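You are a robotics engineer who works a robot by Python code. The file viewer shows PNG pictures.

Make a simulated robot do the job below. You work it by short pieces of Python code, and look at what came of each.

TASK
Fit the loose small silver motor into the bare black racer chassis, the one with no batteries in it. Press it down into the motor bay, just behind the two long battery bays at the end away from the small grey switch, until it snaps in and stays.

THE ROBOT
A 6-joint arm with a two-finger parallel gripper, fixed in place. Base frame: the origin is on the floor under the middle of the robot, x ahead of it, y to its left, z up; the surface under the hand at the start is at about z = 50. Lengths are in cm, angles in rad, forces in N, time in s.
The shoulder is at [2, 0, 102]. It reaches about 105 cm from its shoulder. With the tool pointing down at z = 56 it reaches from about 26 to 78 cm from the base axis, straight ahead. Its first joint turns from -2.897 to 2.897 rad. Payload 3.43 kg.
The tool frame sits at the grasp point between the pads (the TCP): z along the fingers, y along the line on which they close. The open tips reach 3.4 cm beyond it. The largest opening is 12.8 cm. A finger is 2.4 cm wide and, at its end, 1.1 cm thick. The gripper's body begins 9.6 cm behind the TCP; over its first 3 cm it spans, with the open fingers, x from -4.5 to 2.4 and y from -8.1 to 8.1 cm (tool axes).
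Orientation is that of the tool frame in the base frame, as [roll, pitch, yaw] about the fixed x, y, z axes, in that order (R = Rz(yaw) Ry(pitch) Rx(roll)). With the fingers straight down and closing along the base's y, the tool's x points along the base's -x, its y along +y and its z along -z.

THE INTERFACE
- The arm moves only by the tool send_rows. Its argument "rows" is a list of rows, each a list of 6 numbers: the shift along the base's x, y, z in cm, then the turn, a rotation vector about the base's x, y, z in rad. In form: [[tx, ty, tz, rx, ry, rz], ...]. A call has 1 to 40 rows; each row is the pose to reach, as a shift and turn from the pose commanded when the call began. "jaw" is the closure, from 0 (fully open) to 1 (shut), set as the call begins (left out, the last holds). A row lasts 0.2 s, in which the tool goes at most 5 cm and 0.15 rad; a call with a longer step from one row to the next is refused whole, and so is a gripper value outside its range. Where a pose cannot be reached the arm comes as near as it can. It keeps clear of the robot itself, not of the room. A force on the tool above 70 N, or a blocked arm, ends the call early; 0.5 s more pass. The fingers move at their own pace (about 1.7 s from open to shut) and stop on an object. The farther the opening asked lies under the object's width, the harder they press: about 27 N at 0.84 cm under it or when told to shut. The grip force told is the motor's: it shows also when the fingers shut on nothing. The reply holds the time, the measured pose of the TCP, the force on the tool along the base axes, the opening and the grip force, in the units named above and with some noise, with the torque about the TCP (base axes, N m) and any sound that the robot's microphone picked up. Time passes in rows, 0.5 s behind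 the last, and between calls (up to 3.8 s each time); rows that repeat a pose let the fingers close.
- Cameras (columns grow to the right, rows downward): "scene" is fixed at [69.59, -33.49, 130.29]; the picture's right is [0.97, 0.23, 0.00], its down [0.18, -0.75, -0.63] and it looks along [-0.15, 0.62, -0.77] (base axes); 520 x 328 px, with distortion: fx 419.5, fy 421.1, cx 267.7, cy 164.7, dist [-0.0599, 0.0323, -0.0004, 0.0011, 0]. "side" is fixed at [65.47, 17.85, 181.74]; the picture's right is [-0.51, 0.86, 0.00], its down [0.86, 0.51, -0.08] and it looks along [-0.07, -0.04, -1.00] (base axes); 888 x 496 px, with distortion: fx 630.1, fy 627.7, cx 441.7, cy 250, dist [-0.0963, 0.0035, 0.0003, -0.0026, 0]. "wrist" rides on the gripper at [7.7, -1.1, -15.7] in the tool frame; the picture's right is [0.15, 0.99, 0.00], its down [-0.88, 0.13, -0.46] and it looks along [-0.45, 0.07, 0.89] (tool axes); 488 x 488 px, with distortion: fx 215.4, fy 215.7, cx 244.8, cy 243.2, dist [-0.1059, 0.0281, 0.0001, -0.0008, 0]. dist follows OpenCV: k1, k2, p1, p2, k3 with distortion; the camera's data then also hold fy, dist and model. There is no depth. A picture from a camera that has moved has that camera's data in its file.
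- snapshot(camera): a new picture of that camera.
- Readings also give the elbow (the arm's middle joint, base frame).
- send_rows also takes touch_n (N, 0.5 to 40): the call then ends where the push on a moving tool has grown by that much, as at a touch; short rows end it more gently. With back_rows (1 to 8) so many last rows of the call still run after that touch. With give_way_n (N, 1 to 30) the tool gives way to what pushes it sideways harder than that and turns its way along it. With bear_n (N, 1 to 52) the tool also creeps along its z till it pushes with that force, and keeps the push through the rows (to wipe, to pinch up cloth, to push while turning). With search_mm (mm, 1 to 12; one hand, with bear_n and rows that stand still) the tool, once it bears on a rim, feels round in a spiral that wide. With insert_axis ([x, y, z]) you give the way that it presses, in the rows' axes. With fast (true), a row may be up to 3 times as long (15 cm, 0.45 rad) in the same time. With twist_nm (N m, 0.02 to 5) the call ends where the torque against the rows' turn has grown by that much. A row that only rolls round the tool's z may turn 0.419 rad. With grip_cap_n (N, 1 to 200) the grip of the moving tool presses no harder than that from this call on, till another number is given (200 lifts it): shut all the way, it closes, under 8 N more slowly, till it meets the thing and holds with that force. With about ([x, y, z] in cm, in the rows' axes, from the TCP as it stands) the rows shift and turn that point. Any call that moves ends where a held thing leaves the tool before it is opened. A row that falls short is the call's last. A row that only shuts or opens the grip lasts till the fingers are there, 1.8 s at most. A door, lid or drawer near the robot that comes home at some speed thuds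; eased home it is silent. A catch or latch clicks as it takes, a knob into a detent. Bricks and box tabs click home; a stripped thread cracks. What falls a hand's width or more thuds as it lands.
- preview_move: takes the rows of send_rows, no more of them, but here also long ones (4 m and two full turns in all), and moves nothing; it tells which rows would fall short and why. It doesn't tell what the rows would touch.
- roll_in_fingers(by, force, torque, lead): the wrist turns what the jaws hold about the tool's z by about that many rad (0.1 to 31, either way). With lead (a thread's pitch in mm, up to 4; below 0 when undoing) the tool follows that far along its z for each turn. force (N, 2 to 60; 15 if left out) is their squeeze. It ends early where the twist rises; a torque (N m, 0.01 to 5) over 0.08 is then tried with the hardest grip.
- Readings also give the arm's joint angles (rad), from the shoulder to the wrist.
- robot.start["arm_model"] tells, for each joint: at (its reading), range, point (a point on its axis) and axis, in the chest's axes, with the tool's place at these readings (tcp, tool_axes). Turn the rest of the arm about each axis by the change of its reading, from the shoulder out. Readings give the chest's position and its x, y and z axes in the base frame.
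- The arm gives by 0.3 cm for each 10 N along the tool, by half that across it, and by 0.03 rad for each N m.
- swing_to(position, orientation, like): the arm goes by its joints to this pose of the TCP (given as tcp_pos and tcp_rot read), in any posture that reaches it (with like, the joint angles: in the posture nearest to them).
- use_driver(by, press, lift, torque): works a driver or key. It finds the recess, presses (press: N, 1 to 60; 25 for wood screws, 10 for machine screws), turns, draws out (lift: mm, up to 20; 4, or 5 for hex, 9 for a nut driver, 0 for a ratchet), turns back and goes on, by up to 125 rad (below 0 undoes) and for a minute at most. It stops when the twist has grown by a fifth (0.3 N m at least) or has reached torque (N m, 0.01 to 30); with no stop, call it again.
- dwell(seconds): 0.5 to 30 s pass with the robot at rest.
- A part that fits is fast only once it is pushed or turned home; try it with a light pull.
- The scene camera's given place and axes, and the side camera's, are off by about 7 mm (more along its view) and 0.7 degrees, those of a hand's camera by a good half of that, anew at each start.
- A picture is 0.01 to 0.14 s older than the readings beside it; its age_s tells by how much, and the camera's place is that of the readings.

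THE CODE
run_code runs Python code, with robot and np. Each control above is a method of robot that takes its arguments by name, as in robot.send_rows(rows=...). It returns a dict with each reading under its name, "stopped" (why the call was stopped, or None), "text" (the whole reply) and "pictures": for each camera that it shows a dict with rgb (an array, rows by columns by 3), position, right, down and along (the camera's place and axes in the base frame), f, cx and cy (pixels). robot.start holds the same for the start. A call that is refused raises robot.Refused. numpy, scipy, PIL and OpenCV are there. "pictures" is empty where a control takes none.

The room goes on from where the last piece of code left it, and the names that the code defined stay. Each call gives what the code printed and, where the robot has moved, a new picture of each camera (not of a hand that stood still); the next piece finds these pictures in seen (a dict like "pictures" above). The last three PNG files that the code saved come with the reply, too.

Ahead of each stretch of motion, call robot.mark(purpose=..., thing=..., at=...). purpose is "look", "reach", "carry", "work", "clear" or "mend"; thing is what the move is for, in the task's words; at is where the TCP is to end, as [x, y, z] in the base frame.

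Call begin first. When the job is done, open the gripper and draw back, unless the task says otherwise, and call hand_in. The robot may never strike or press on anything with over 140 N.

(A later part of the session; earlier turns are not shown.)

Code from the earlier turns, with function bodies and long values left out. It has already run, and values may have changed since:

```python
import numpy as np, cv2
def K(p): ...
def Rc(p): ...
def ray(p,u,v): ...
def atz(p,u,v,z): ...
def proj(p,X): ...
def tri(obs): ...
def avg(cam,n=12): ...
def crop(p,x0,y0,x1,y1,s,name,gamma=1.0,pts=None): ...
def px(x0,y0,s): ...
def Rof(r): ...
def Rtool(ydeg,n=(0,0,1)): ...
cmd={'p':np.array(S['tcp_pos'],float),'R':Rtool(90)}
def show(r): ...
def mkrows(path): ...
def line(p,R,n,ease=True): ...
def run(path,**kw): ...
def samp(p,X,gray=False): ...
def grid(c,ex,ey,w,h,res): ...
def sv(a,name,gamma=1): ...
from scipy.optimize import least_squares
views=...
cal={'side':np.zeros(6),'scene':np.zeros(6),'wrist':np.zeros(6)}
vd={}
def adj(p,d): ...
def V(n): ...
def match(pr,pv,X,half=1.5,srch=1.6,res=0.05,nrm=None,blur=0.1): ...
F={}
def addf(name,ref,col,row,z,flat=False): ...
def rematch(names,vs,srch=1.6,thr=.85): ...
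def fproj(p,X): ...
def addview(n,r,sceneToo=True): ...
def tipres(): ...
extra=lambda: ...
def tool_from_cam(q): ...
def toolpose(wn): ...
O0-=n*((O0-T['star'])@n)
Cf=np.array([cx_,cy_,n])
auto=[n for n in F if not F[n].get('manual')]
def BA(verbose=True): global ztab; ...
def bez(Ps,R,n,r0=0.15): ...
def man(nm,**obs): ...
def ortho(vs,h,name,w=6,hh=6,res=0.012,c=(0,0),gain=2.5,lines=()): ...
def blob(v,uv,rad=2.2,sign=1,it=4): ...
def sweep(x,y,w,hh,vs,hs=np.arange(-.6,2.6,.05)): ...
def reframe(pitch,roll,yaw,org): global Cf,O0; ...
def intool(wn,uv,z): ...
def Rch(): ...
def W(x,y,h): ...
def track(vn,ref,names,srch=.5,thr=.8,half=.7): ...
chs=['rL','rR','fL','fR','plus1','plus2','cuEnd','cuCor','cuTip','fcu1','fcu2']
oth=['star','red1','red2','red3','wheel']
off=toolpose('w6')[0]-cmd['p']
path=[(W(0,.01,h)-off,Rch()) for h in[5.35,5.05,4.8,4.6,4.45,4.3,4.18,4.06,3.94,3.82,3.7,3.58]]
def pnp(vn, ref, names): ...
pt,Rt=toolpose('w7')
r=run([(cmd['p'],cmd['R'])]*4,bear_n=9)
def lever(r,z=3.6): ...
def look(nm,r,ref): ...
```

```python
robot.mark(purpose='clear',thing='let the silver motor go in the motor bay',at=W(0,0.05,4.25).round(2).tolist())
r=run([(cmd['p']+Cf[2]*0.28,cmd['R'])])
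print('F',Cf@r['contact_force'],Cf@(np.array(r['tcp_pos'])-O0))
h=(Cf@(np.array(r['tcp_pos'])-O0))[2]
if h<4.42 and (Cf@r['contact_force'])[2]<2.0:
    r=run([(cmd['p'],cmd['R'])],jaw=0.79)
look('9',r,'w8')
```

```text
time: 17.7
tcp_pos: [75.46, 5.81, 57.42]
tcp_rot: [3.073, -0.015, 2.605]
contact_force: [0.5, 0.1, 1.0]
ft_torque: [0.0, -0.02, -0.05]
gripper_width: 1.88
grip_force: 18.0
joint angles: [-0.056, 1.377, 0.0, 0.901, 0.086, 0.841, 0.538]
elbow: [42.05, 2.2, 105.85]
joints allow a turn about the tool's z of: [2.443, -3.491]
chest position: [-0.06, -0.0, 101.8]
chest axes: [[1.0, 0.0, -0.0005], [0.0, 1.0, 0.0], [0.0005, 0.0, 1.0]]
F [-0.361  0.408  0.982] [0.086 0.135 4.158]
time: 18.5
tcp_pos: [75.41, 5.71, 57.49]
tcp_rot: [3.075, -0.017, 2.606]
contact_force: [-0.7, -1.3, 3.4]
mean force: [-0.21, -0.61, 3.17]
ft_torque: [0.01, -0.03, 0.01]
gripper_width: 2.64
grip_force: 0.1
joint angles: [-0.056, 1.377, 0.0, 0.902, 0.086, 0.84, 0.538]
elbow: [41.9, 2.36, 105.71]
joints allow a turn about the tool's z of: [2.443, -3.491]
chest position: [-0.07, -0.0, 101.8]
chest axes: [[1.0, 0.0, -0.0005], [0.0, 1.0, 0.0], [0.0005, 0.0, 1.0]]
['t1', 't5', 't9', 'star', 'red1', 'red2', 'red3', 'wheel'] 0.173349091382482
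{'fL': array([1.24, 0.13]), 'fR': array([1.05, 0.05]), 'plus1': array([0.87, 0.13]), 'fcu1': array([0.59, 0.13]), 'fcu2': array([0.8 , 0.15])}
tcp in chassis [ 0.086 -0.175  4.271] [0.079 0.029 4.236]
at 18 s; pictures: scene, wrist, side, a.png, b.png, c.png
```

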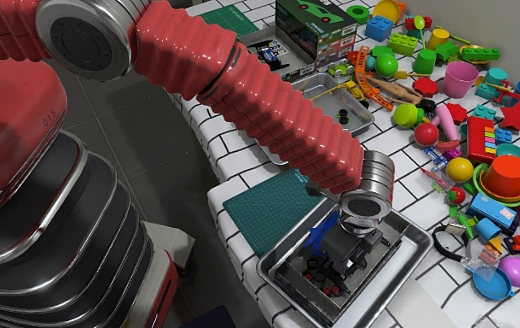

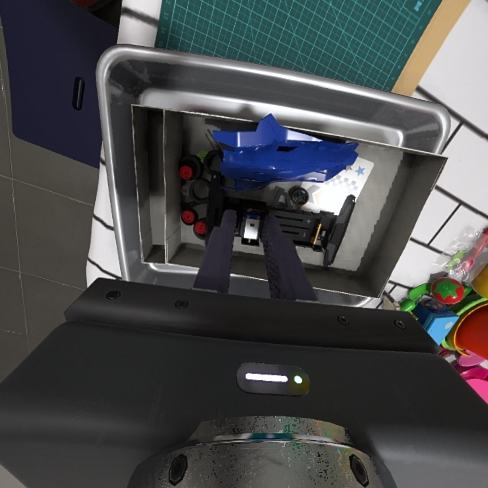

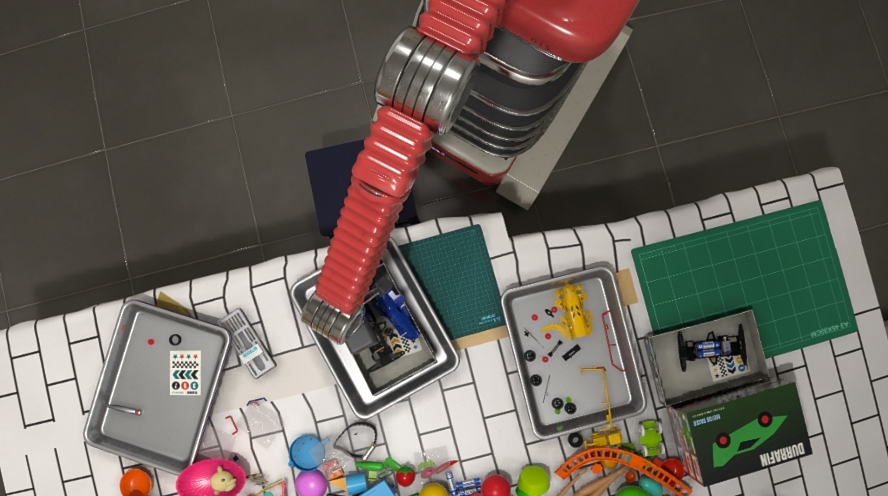

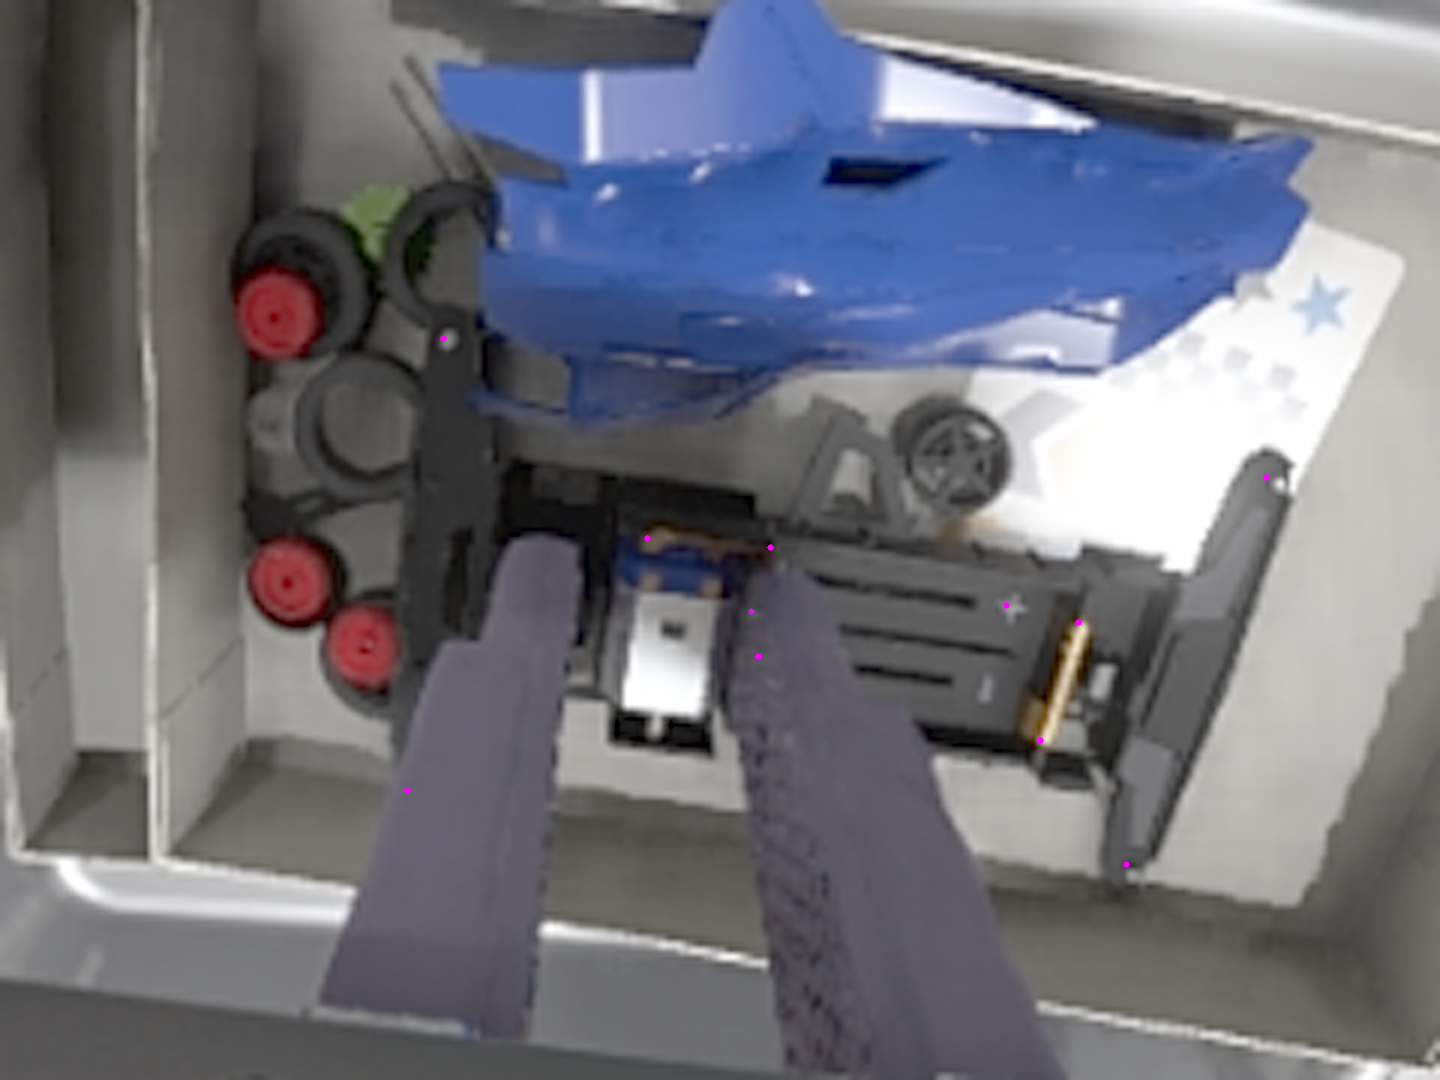

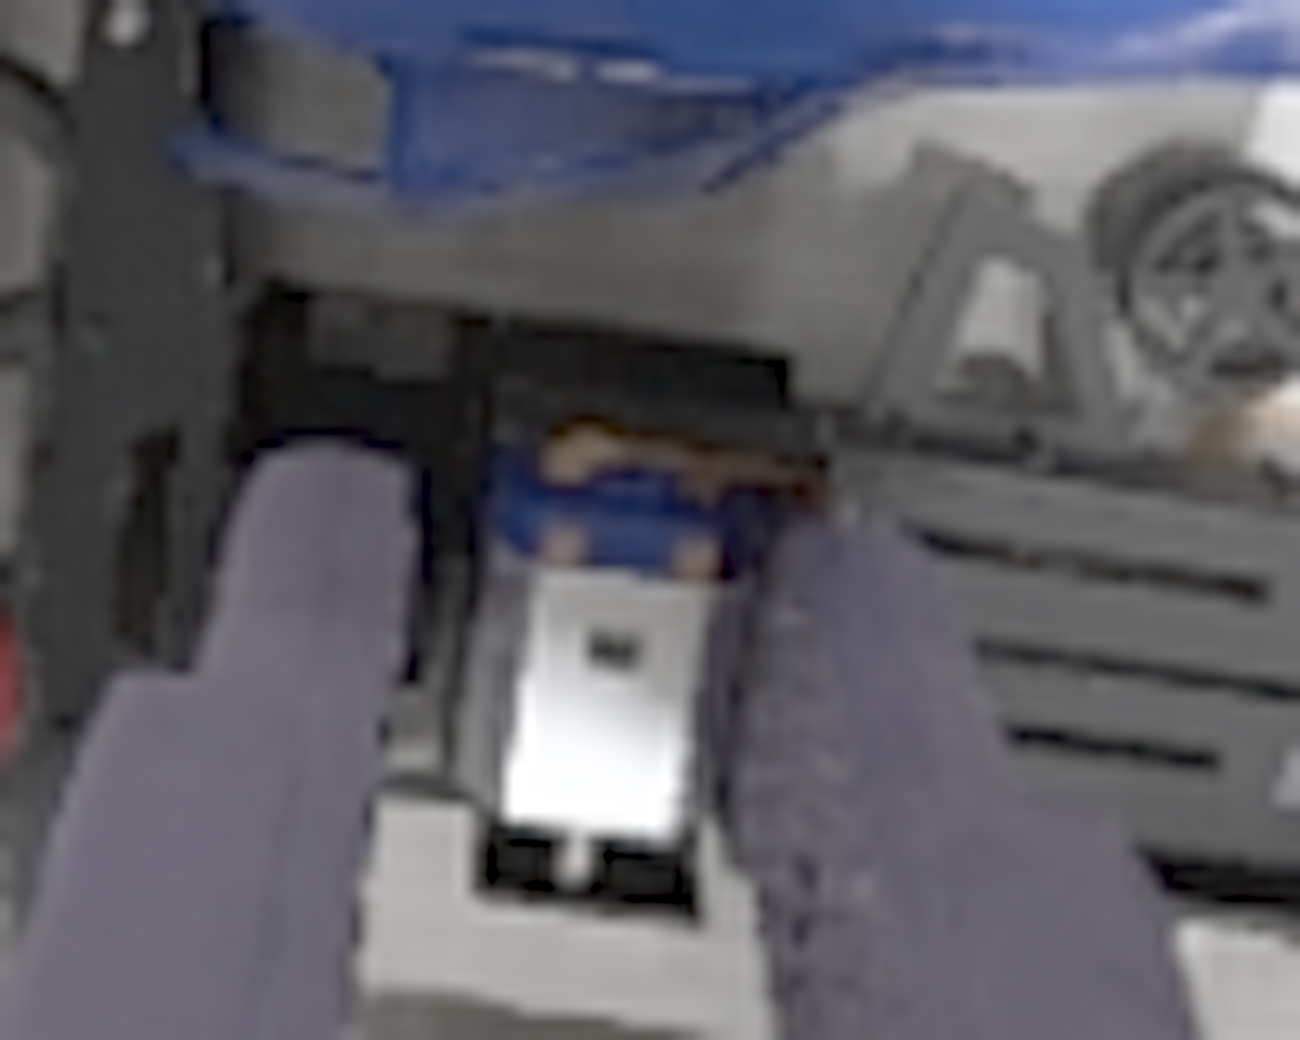

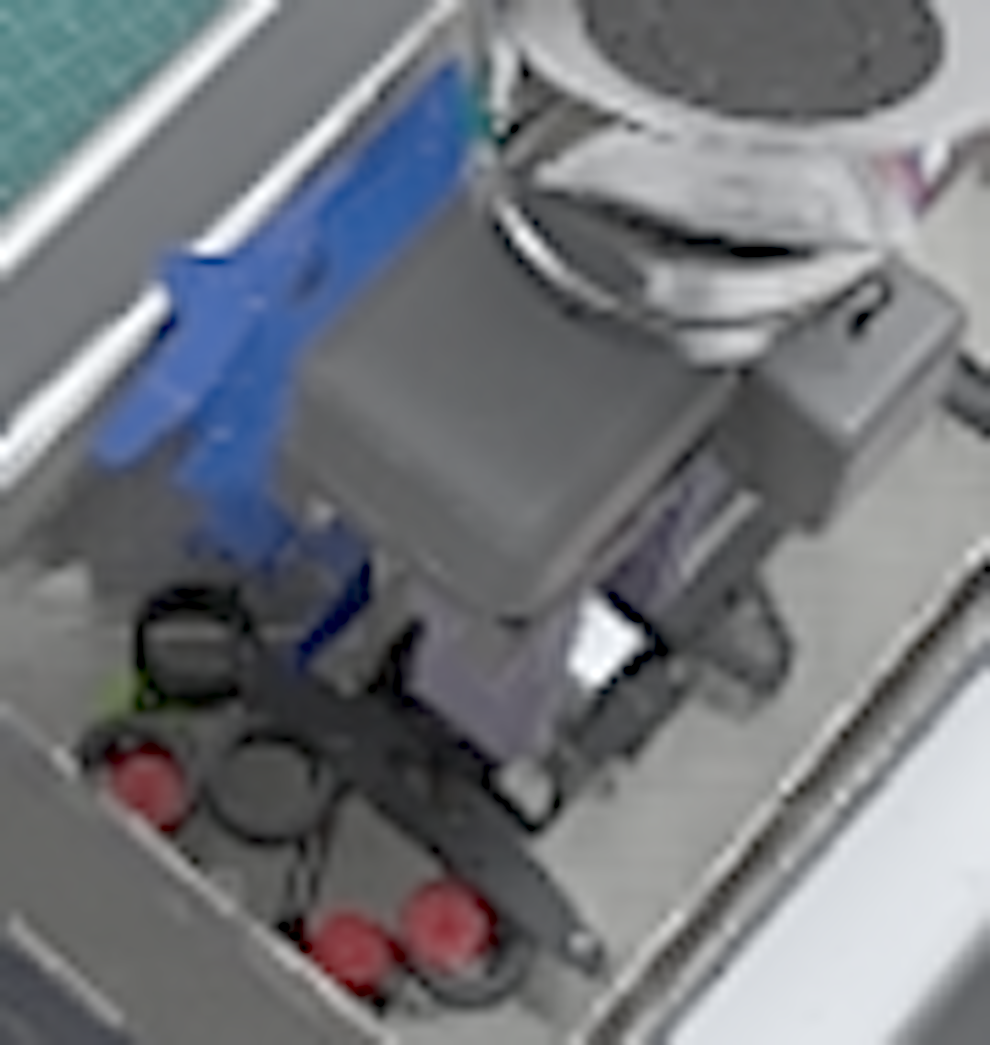

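```python
robot.mark(purpose='reach',thing='the top of the silver motor in the motor bay',at=W(0,.1,5.5).round(2).tolist())
r=run(line(cmd['p']+Cf.T@[-.08,.08,1.35],cmd['R'],2))
r=run([(cmd['p'],cmd['R'])],jaw=1.0)
look('10',r,'w9')
```

```text
time: 19.2
tcp_pos: [75.45, 5.85, 58.78]
tcp_rot: [3.075, -0.017, 2.606]
contact_force: [0.1, -0.6, 0.1]
ft_torque: [0.02, -0.03, 0.01]
gripper_width: 2.7
grip_force: 0.0
joint angles: [-0.058, 1.351, 0.0, 0.922, 0.086, 0.846, 0.541]
elbow: [41.63, 2.14, 106.85]
joints allow a turn about the tool's z of: [2.443, -3.491]
chest position: [-0.06, -0.0, 101.8]
chest axes: [[1.0, 0.0, -0.0006], [0.0, 1.0, 0.0], [0.0006, 0.0, 1.0]]
time: 20.6
tcp_pos: [75.49, 5.83, 58.77]
tcp_rot: [3.077, -0.018, 2.606]
contact_force: [0.3, -0.5, 0.1]
mean force: [0.06, 0.11, -0.2]
ft_torque: [0.0, 0.03, -0.02]
gripper_width: 0.0
grip_force: 6.6
joint angles: [-0.058, 1.354, 0.0, 0.915, 0.084, 0.852, 0.541]
elbow: [41.67, 2.19, 106.92]
joints allow a turn about the tool's z of: [2.443, -3.491]
chest position: [-0.06, -0.0, 101.8]
chest axes: [[1.0, 0.0, -0.0006], [0.0, 1.0, 0.0], [0.0006, 0.0, 1.0]]
['t1', 't5', 't9', 't11', 'star', 'red1', 'red2', 'red3', 'wheel'] 0.7398064708524493
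{'fL': array([0.9 , 0.28]), 'fR': array([1.92, 0.95]), 'plus1': array([0.78, 0.5 ]), 'fcu1': array([0.62, 1.1 ]), 'fcu2': array([0.68, 0.6 ])}
tcp in chassis [0.066 0.019 5.555] [0.094 0.258 5.503]
at 21 s; pictures: scene, wrist, side, a.png, b.png, c.png
```

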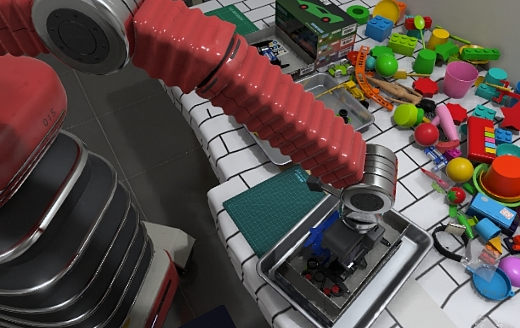

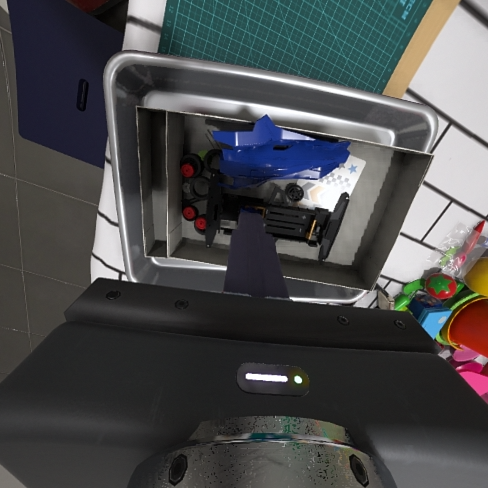

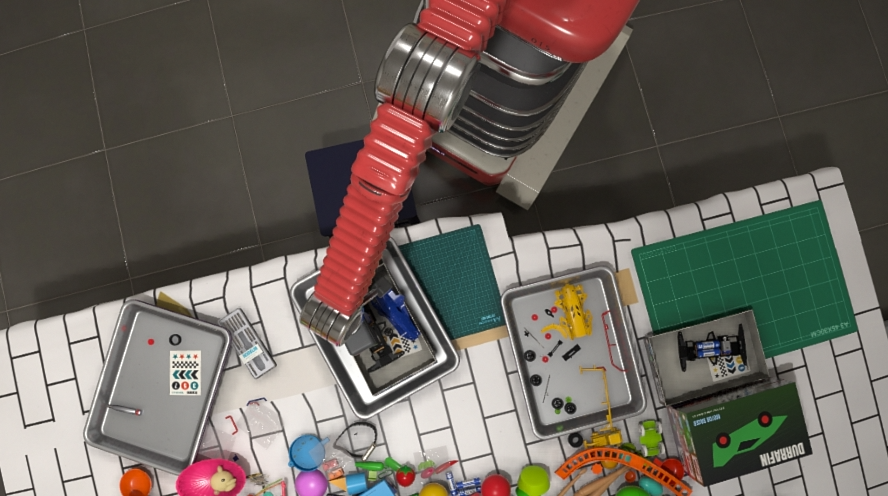

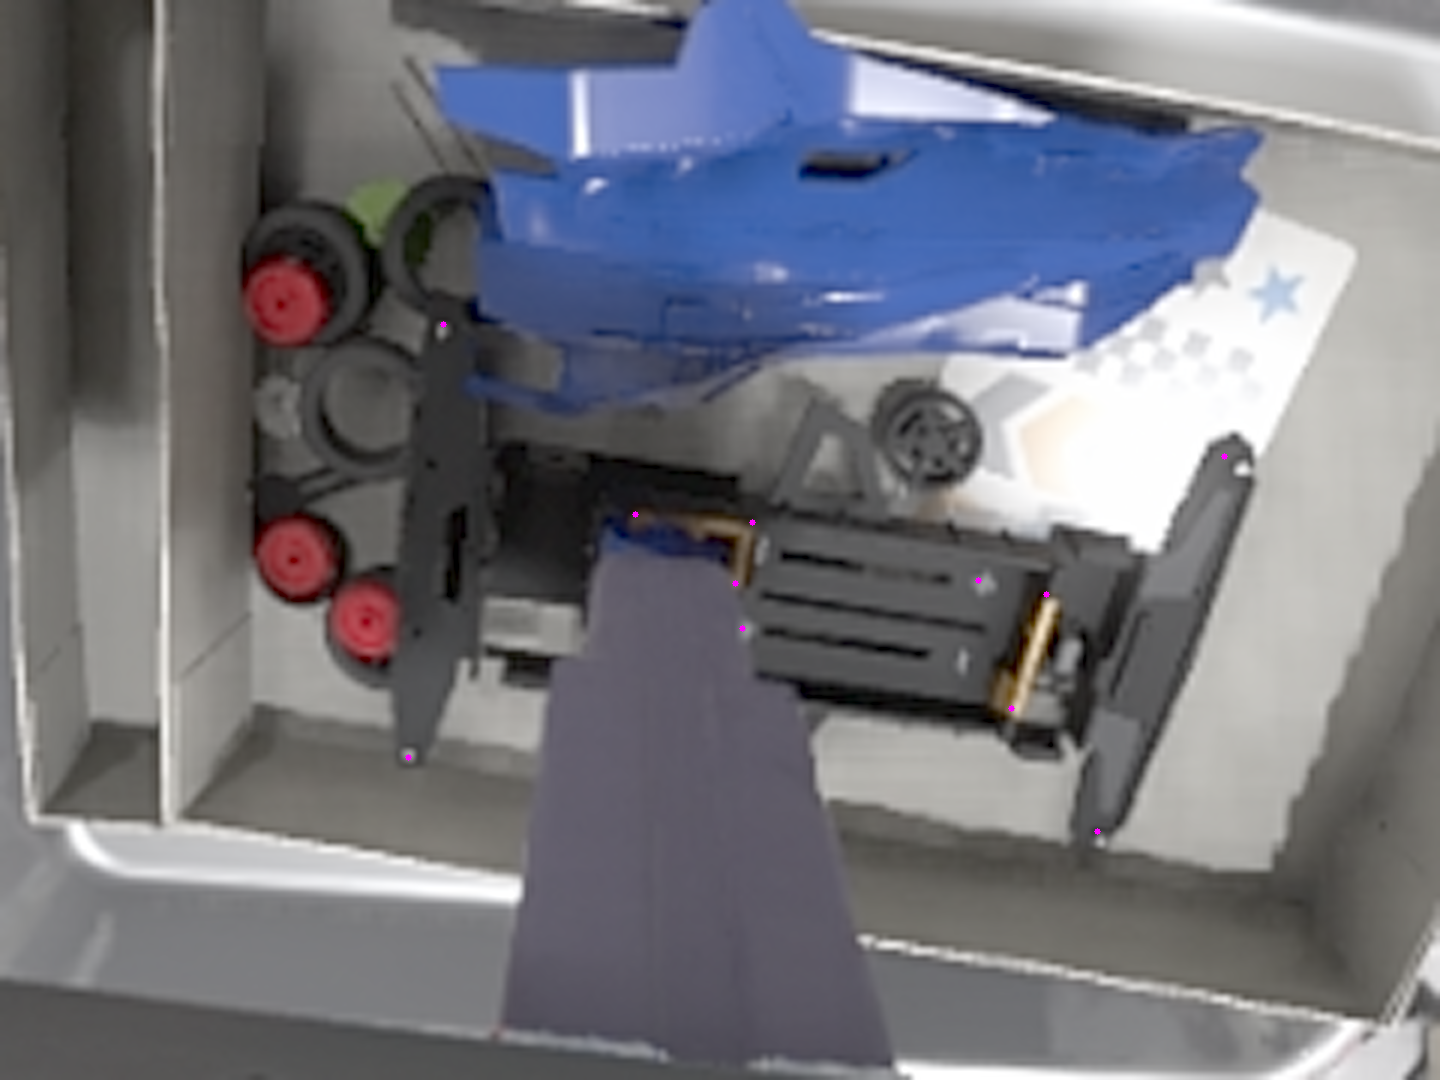

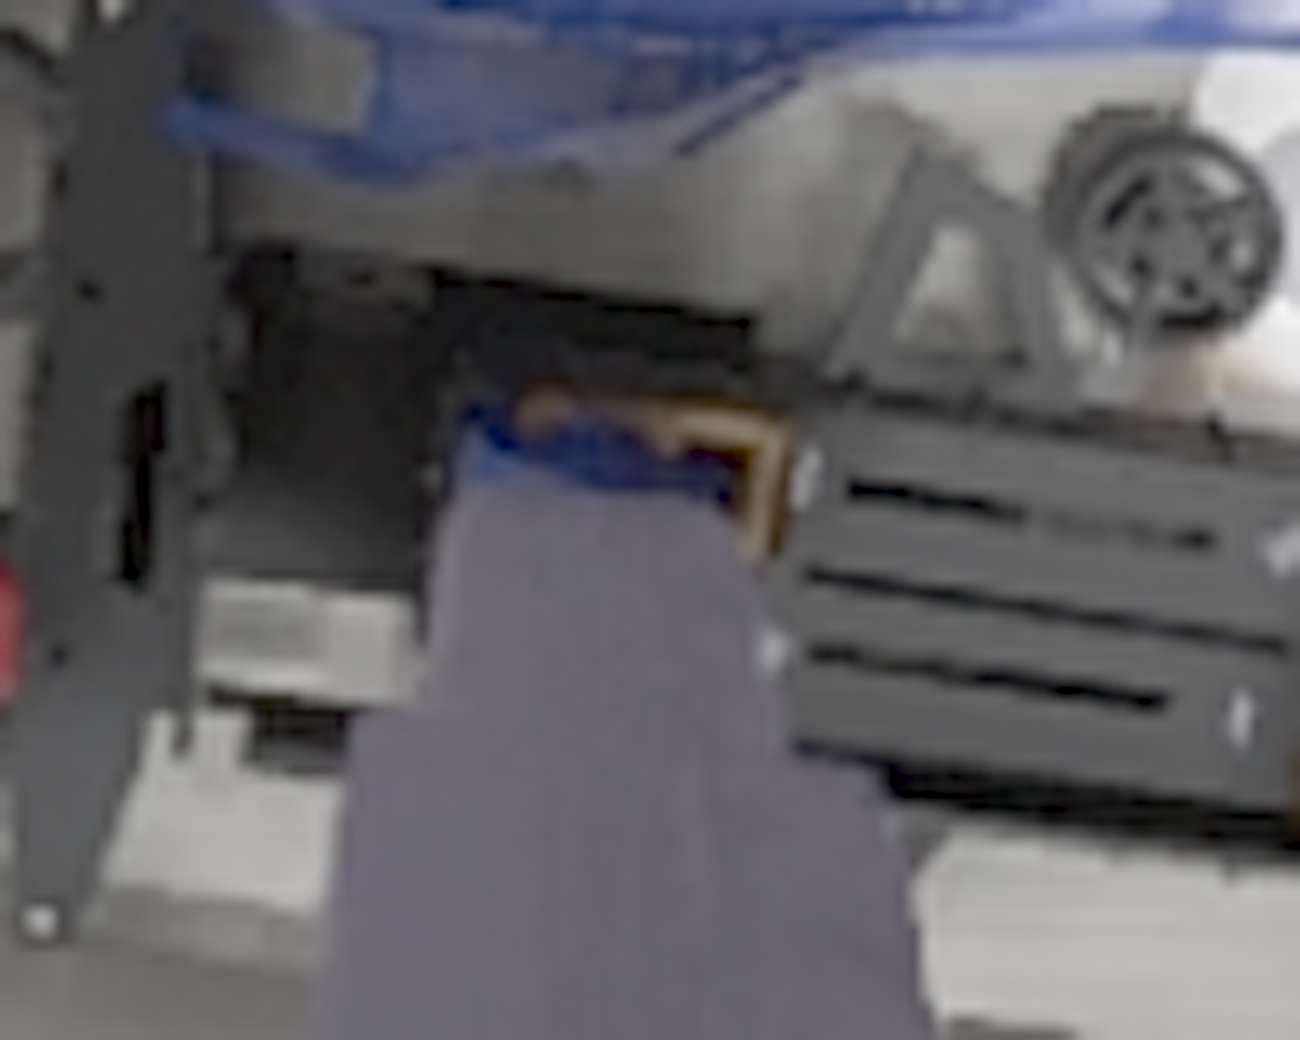

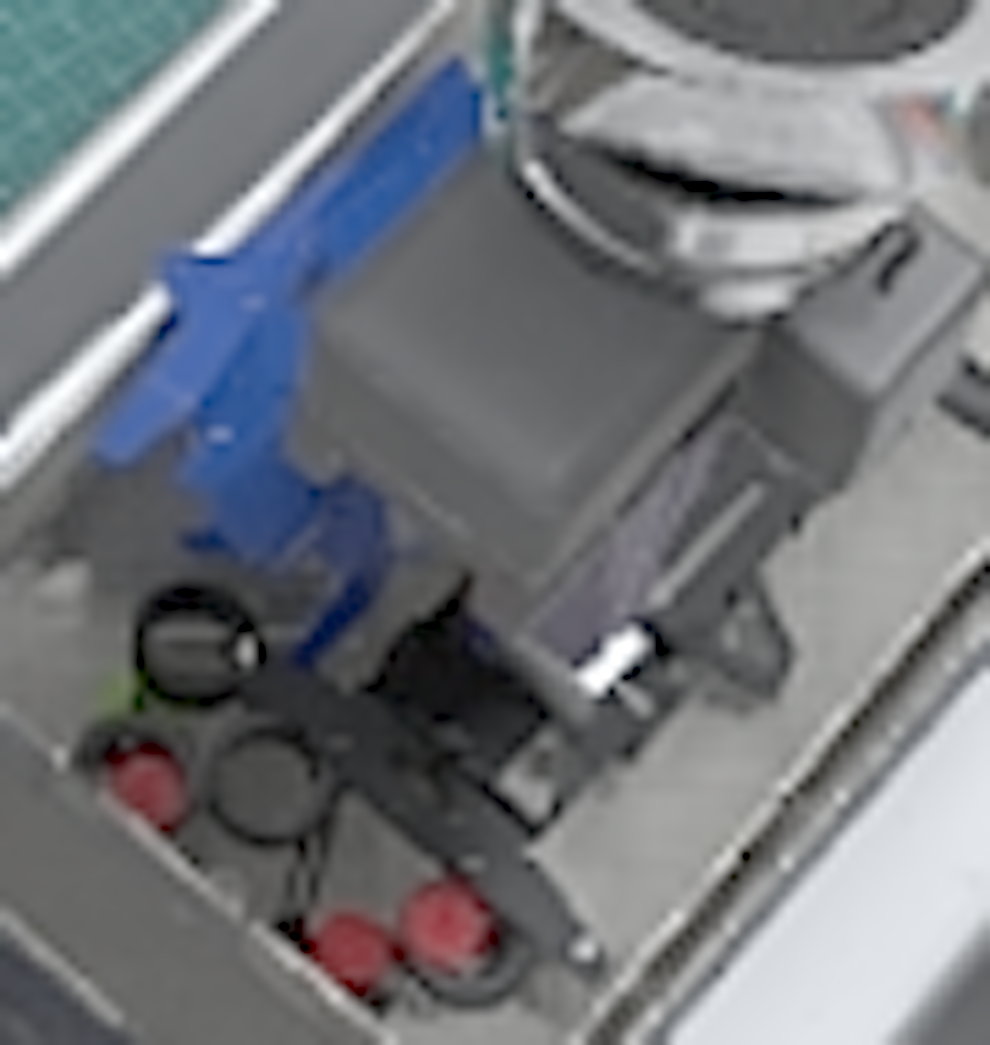

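```python
robot.mark(purpose='work',thing='press the silver motor down into the motor bay until it snaps in',at=W(-.1,.07,4.4).round(2).tolist())
p1=cmd['p']+Cf.T@[-.17,.02,0]
r=run([(p1-Cf[2]*d,cmd['R']) for d in[.25,.45,.6,.72,.84,.96,1.08,1.2,1.32,1.44]],touch_n=3)
def st(r):
    q=robot.snapshot(camera='wrist')['pictures']['wrist']
    print('>> F',Cf@r['contact_force'],'tcp',Cf@(np.array(r['tcp_pos'])-O0),Cf@(tool_from_cam(q)[0]-O0),'lever',lever(r,3.4)[2])
st(r);addview('11',r)
if r['stopped']:
    r=run([(cmd['p'],cmd['R'])]*6,bear_n=18);st(r)
look('12',r,'w10')
```

```text
STOPPED stopped in row 8: the force on the tool changed by as much as was asked; the commanded pose now lies on the row's line, as far along as the tool got
time: 22.8
tcp_pos: [75.78, 5.79, 57.76]
tcp_rot: [3.077, -0.018, 2.606]
contact_force: [-0.4, 0.1, 1.1]
ft_torque: [0.0, 0.05, -0.06]
gripper_width: 0.0
grip_force: 6.7
joint angles: [-0.056, 1.382, 0.0, 0.881, 0.086, 0.859, 0.539]
elbow: [41.68, 2.08, 105.61]
joints allow a turn about the tool's z of: [2.443, -3.491]
chest position: [-0.07, -0.0, 101.8]
chest axes: [[1.0, 0.0, -0.0005], [0.0, 1.0, 0.0], [0.0005, 0.0, 1.0]]
heard: snap
stopped in row 8: the force on the tool changed by as much as was asked; the commanded pose now lies on the row's line, as far along as the tool got
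>> F [ 0.415 -0.046  1.098] tcp [-0.193  0.304  4.493] [-0.147  0.169  4.507] lever [ 2.268 -2.078]
time: 24.1
tcp_pos: [75.87, 5.67, 57.7]
tcp_rot: [3.076, -0.02, 2.604]
contact_force: [-2.3, -1.3, 17.0]
mean force: [-2.79, -1.05, 14.42]
ft_torque: [0.04, 0.25, 0.01]
gripper_width: 0.0
grip_force: 7.0
joint angles: [-0.056, 1.388, 0.0, 0.871, 0.086, 0.864, 0.539]
elbow: [41.83, 2.24, 105.18]
joints allow a turn about the tool's z of: [2.443, -3.491]
chest position: [-0.11, -0.0, 101.8]
chest axes: [[1.0, 0.0, -0.0001], [0.0, 1.0, 0.0], [0.0001, 0.0, 1.0]]
>> F [ 1.619 -1.161 17.088] tcp [-0.333  0.244  4.44 ] [-0.198  0.057  4.485] lever [ 1.049 -0.315]
['t1', 't5', 't9', 'star', 'red1', 'red2', 'red3', 'wheel'] 0.5284429486216249
{'fL': array([0.13, 0.97]), 'fR': array([0.82, 1.95]), 'plus1': array([0.2 , 1.12]), 'fcu1': array([-0.03,  1.66]), 'fcu2': array([-0.07,  1.32])}
tcp in chassis [-0.12   0.045  4.543] [-0.333  0.244  4.44 ]
at 24 s; pictures: scene, wrist, side, a.png, b.png, c.png
```

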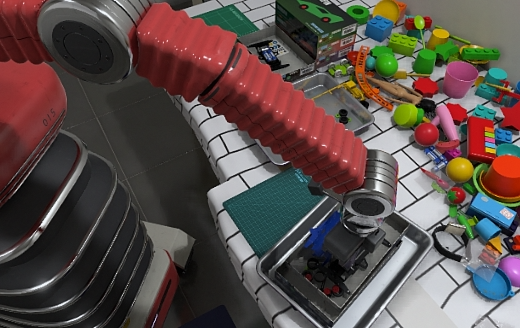

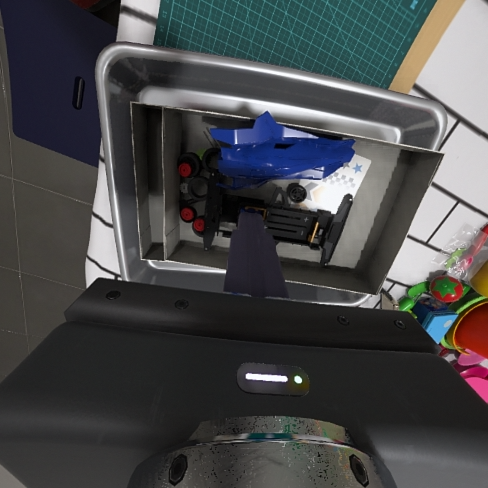

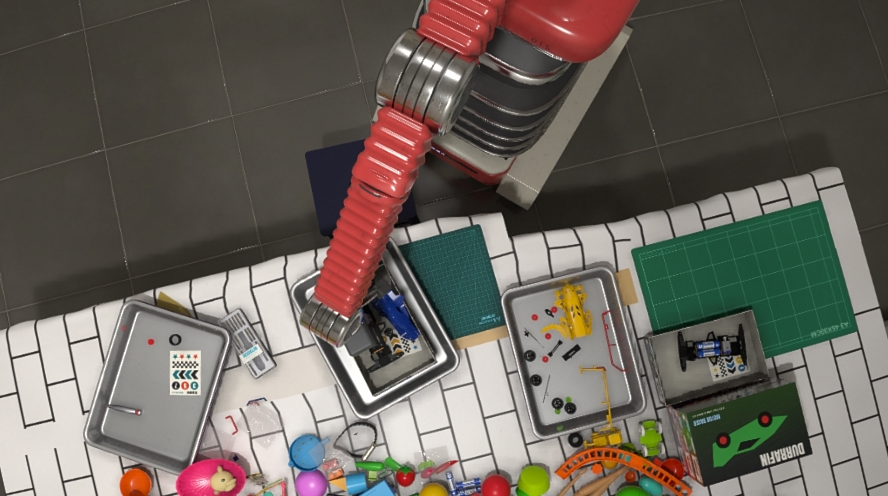

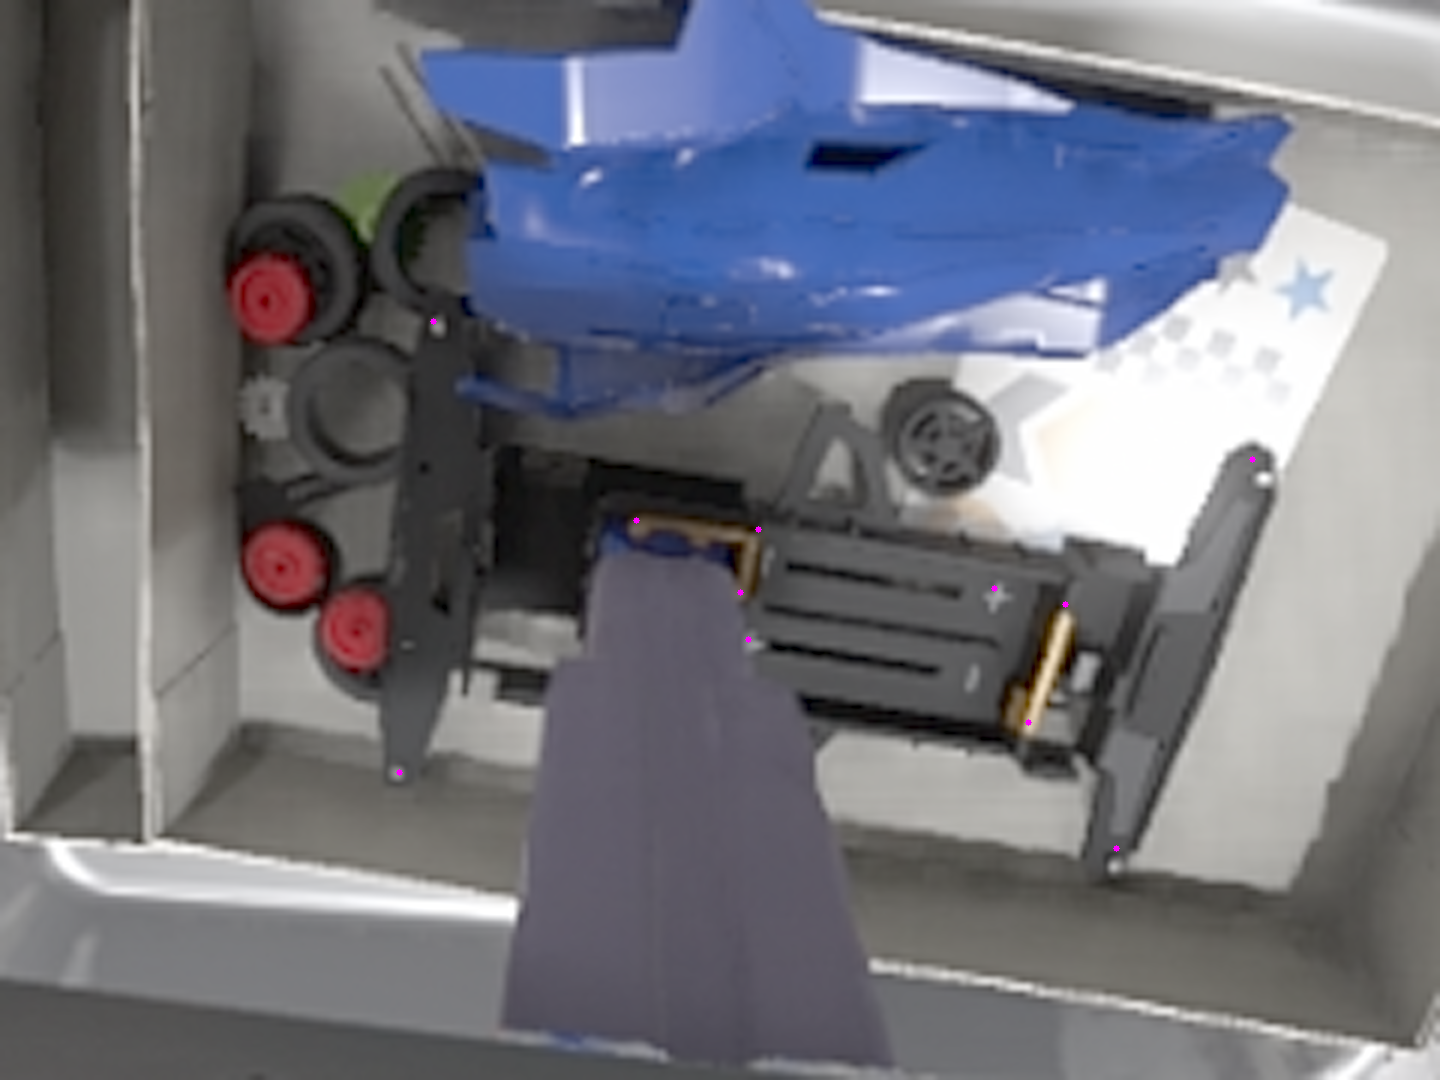

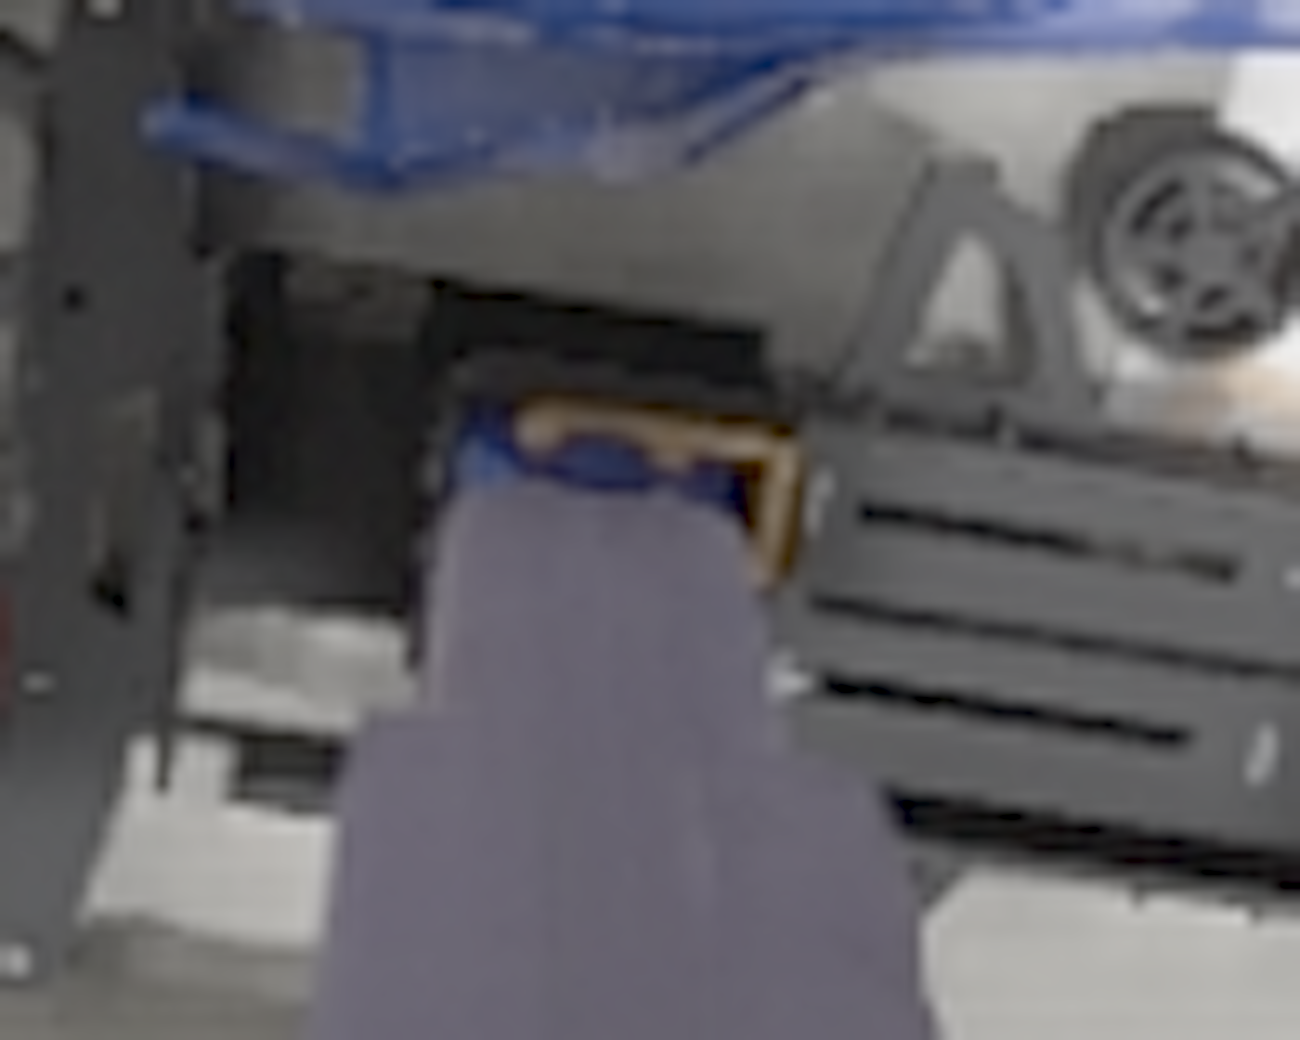

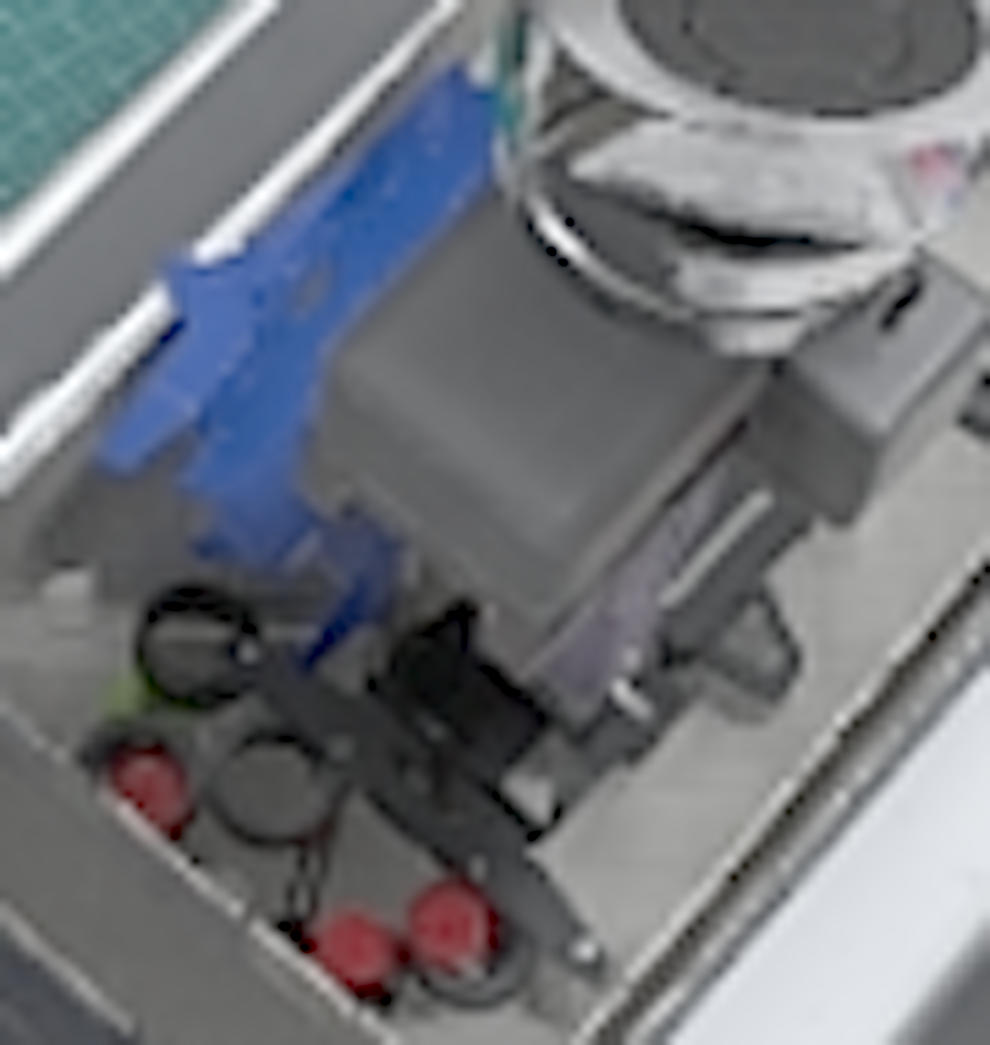

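```python
robot.mark(purpose='clear',thing='the silver motor in the black chassis',at=W(-.2,.1,8).round(2).tolist())
r=run(line(cmd['p']+Cf[2]*1.3,cmd['R'],2));st(r)
r=run(line(cmd['p']+Cf[2]*2.5,cmd['R'],4),jaw=0.55);st(r)
look('13',r,'w10')
crop(V('w13'),215,180,285,240,18,'b.png',0.5)
```

```text
time: 24.9
tcp_pos: [75.7, 5.63, 58.21]
tcp_rot: [3.078, -0.016, 2.603]
contact_force: [0.1, 0.0, -0.1]
ft_torque: [0.01, 0.01, 0.01]
gripper_width: 0.0
grip_force: 6.7
joint angles: [-0.056, 1.372, 0.0, 0.892, 0.084, 0.857, 0.539]
elbow: [41.68, 2.02, 105.79]
joints allow a turn about the tool's z of: [2.443, -3.491]
chest position: [-0.06, -0.0, 101.8]
chest axes: [[1.0, 0.0, -0.0006], [0.0, 1.0, 0.0], [0.0006, 0.0, 1.0]]
>> F [-0.088  0.044 -0.102] tcp [-0.198  0.156  4.954] [-0.248  0.251  4.866] lever [-17.013  -1.738]
time: 26.1
tcp_pos: [75.54, 5.67, 60.66]
tcp_rot: [3.076, -0.016, 2.602]
contact_force: [0.0, -0.1, 0.3]
ft_torque: [-0.02, 0.01, 0.03]
gripper_width: 5.77
grip_force: 0.1
joint angles: [-0.054, 1.316, 0.0, 0.941, 0.084, 0.864, 0.539]
elbow: [41.53, 2.11, 108.24]
joints allow a turn about the tool's z of: [2.443, -3.491]
chest position: [-0.06, -0.0, 101.8]
chest axes: [[1.0, 0.0, -0.0006], [0.0, 1.0, 0.0], [0.0006, 0.0, 1.0]]
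>> F [-0.046 -0.066  0.306] tcp [0.004 0.271 7.399] [-0.086  0.167  7.375] lever [ 0.6   -6.715]
['t1', 't9', 't11', 'star', 'red1', 'red2', 'wheel'] 0.3037177670986548
{'fL': array([-0.29,  0.59]), 'fR': array([0.39, 1.77]), 'plus1': array([-0.28,  0.96]), 'fcu1': array([-0.51,  1.38]), 'fcu2': array([-0.56,  1.2 ])}
tcp in chassis [-0.04   0.042  7.432] [0.004 0.271 7.399]
at 26 s; pictures: scene, wrist, side, a.png, c.png, b.png
```

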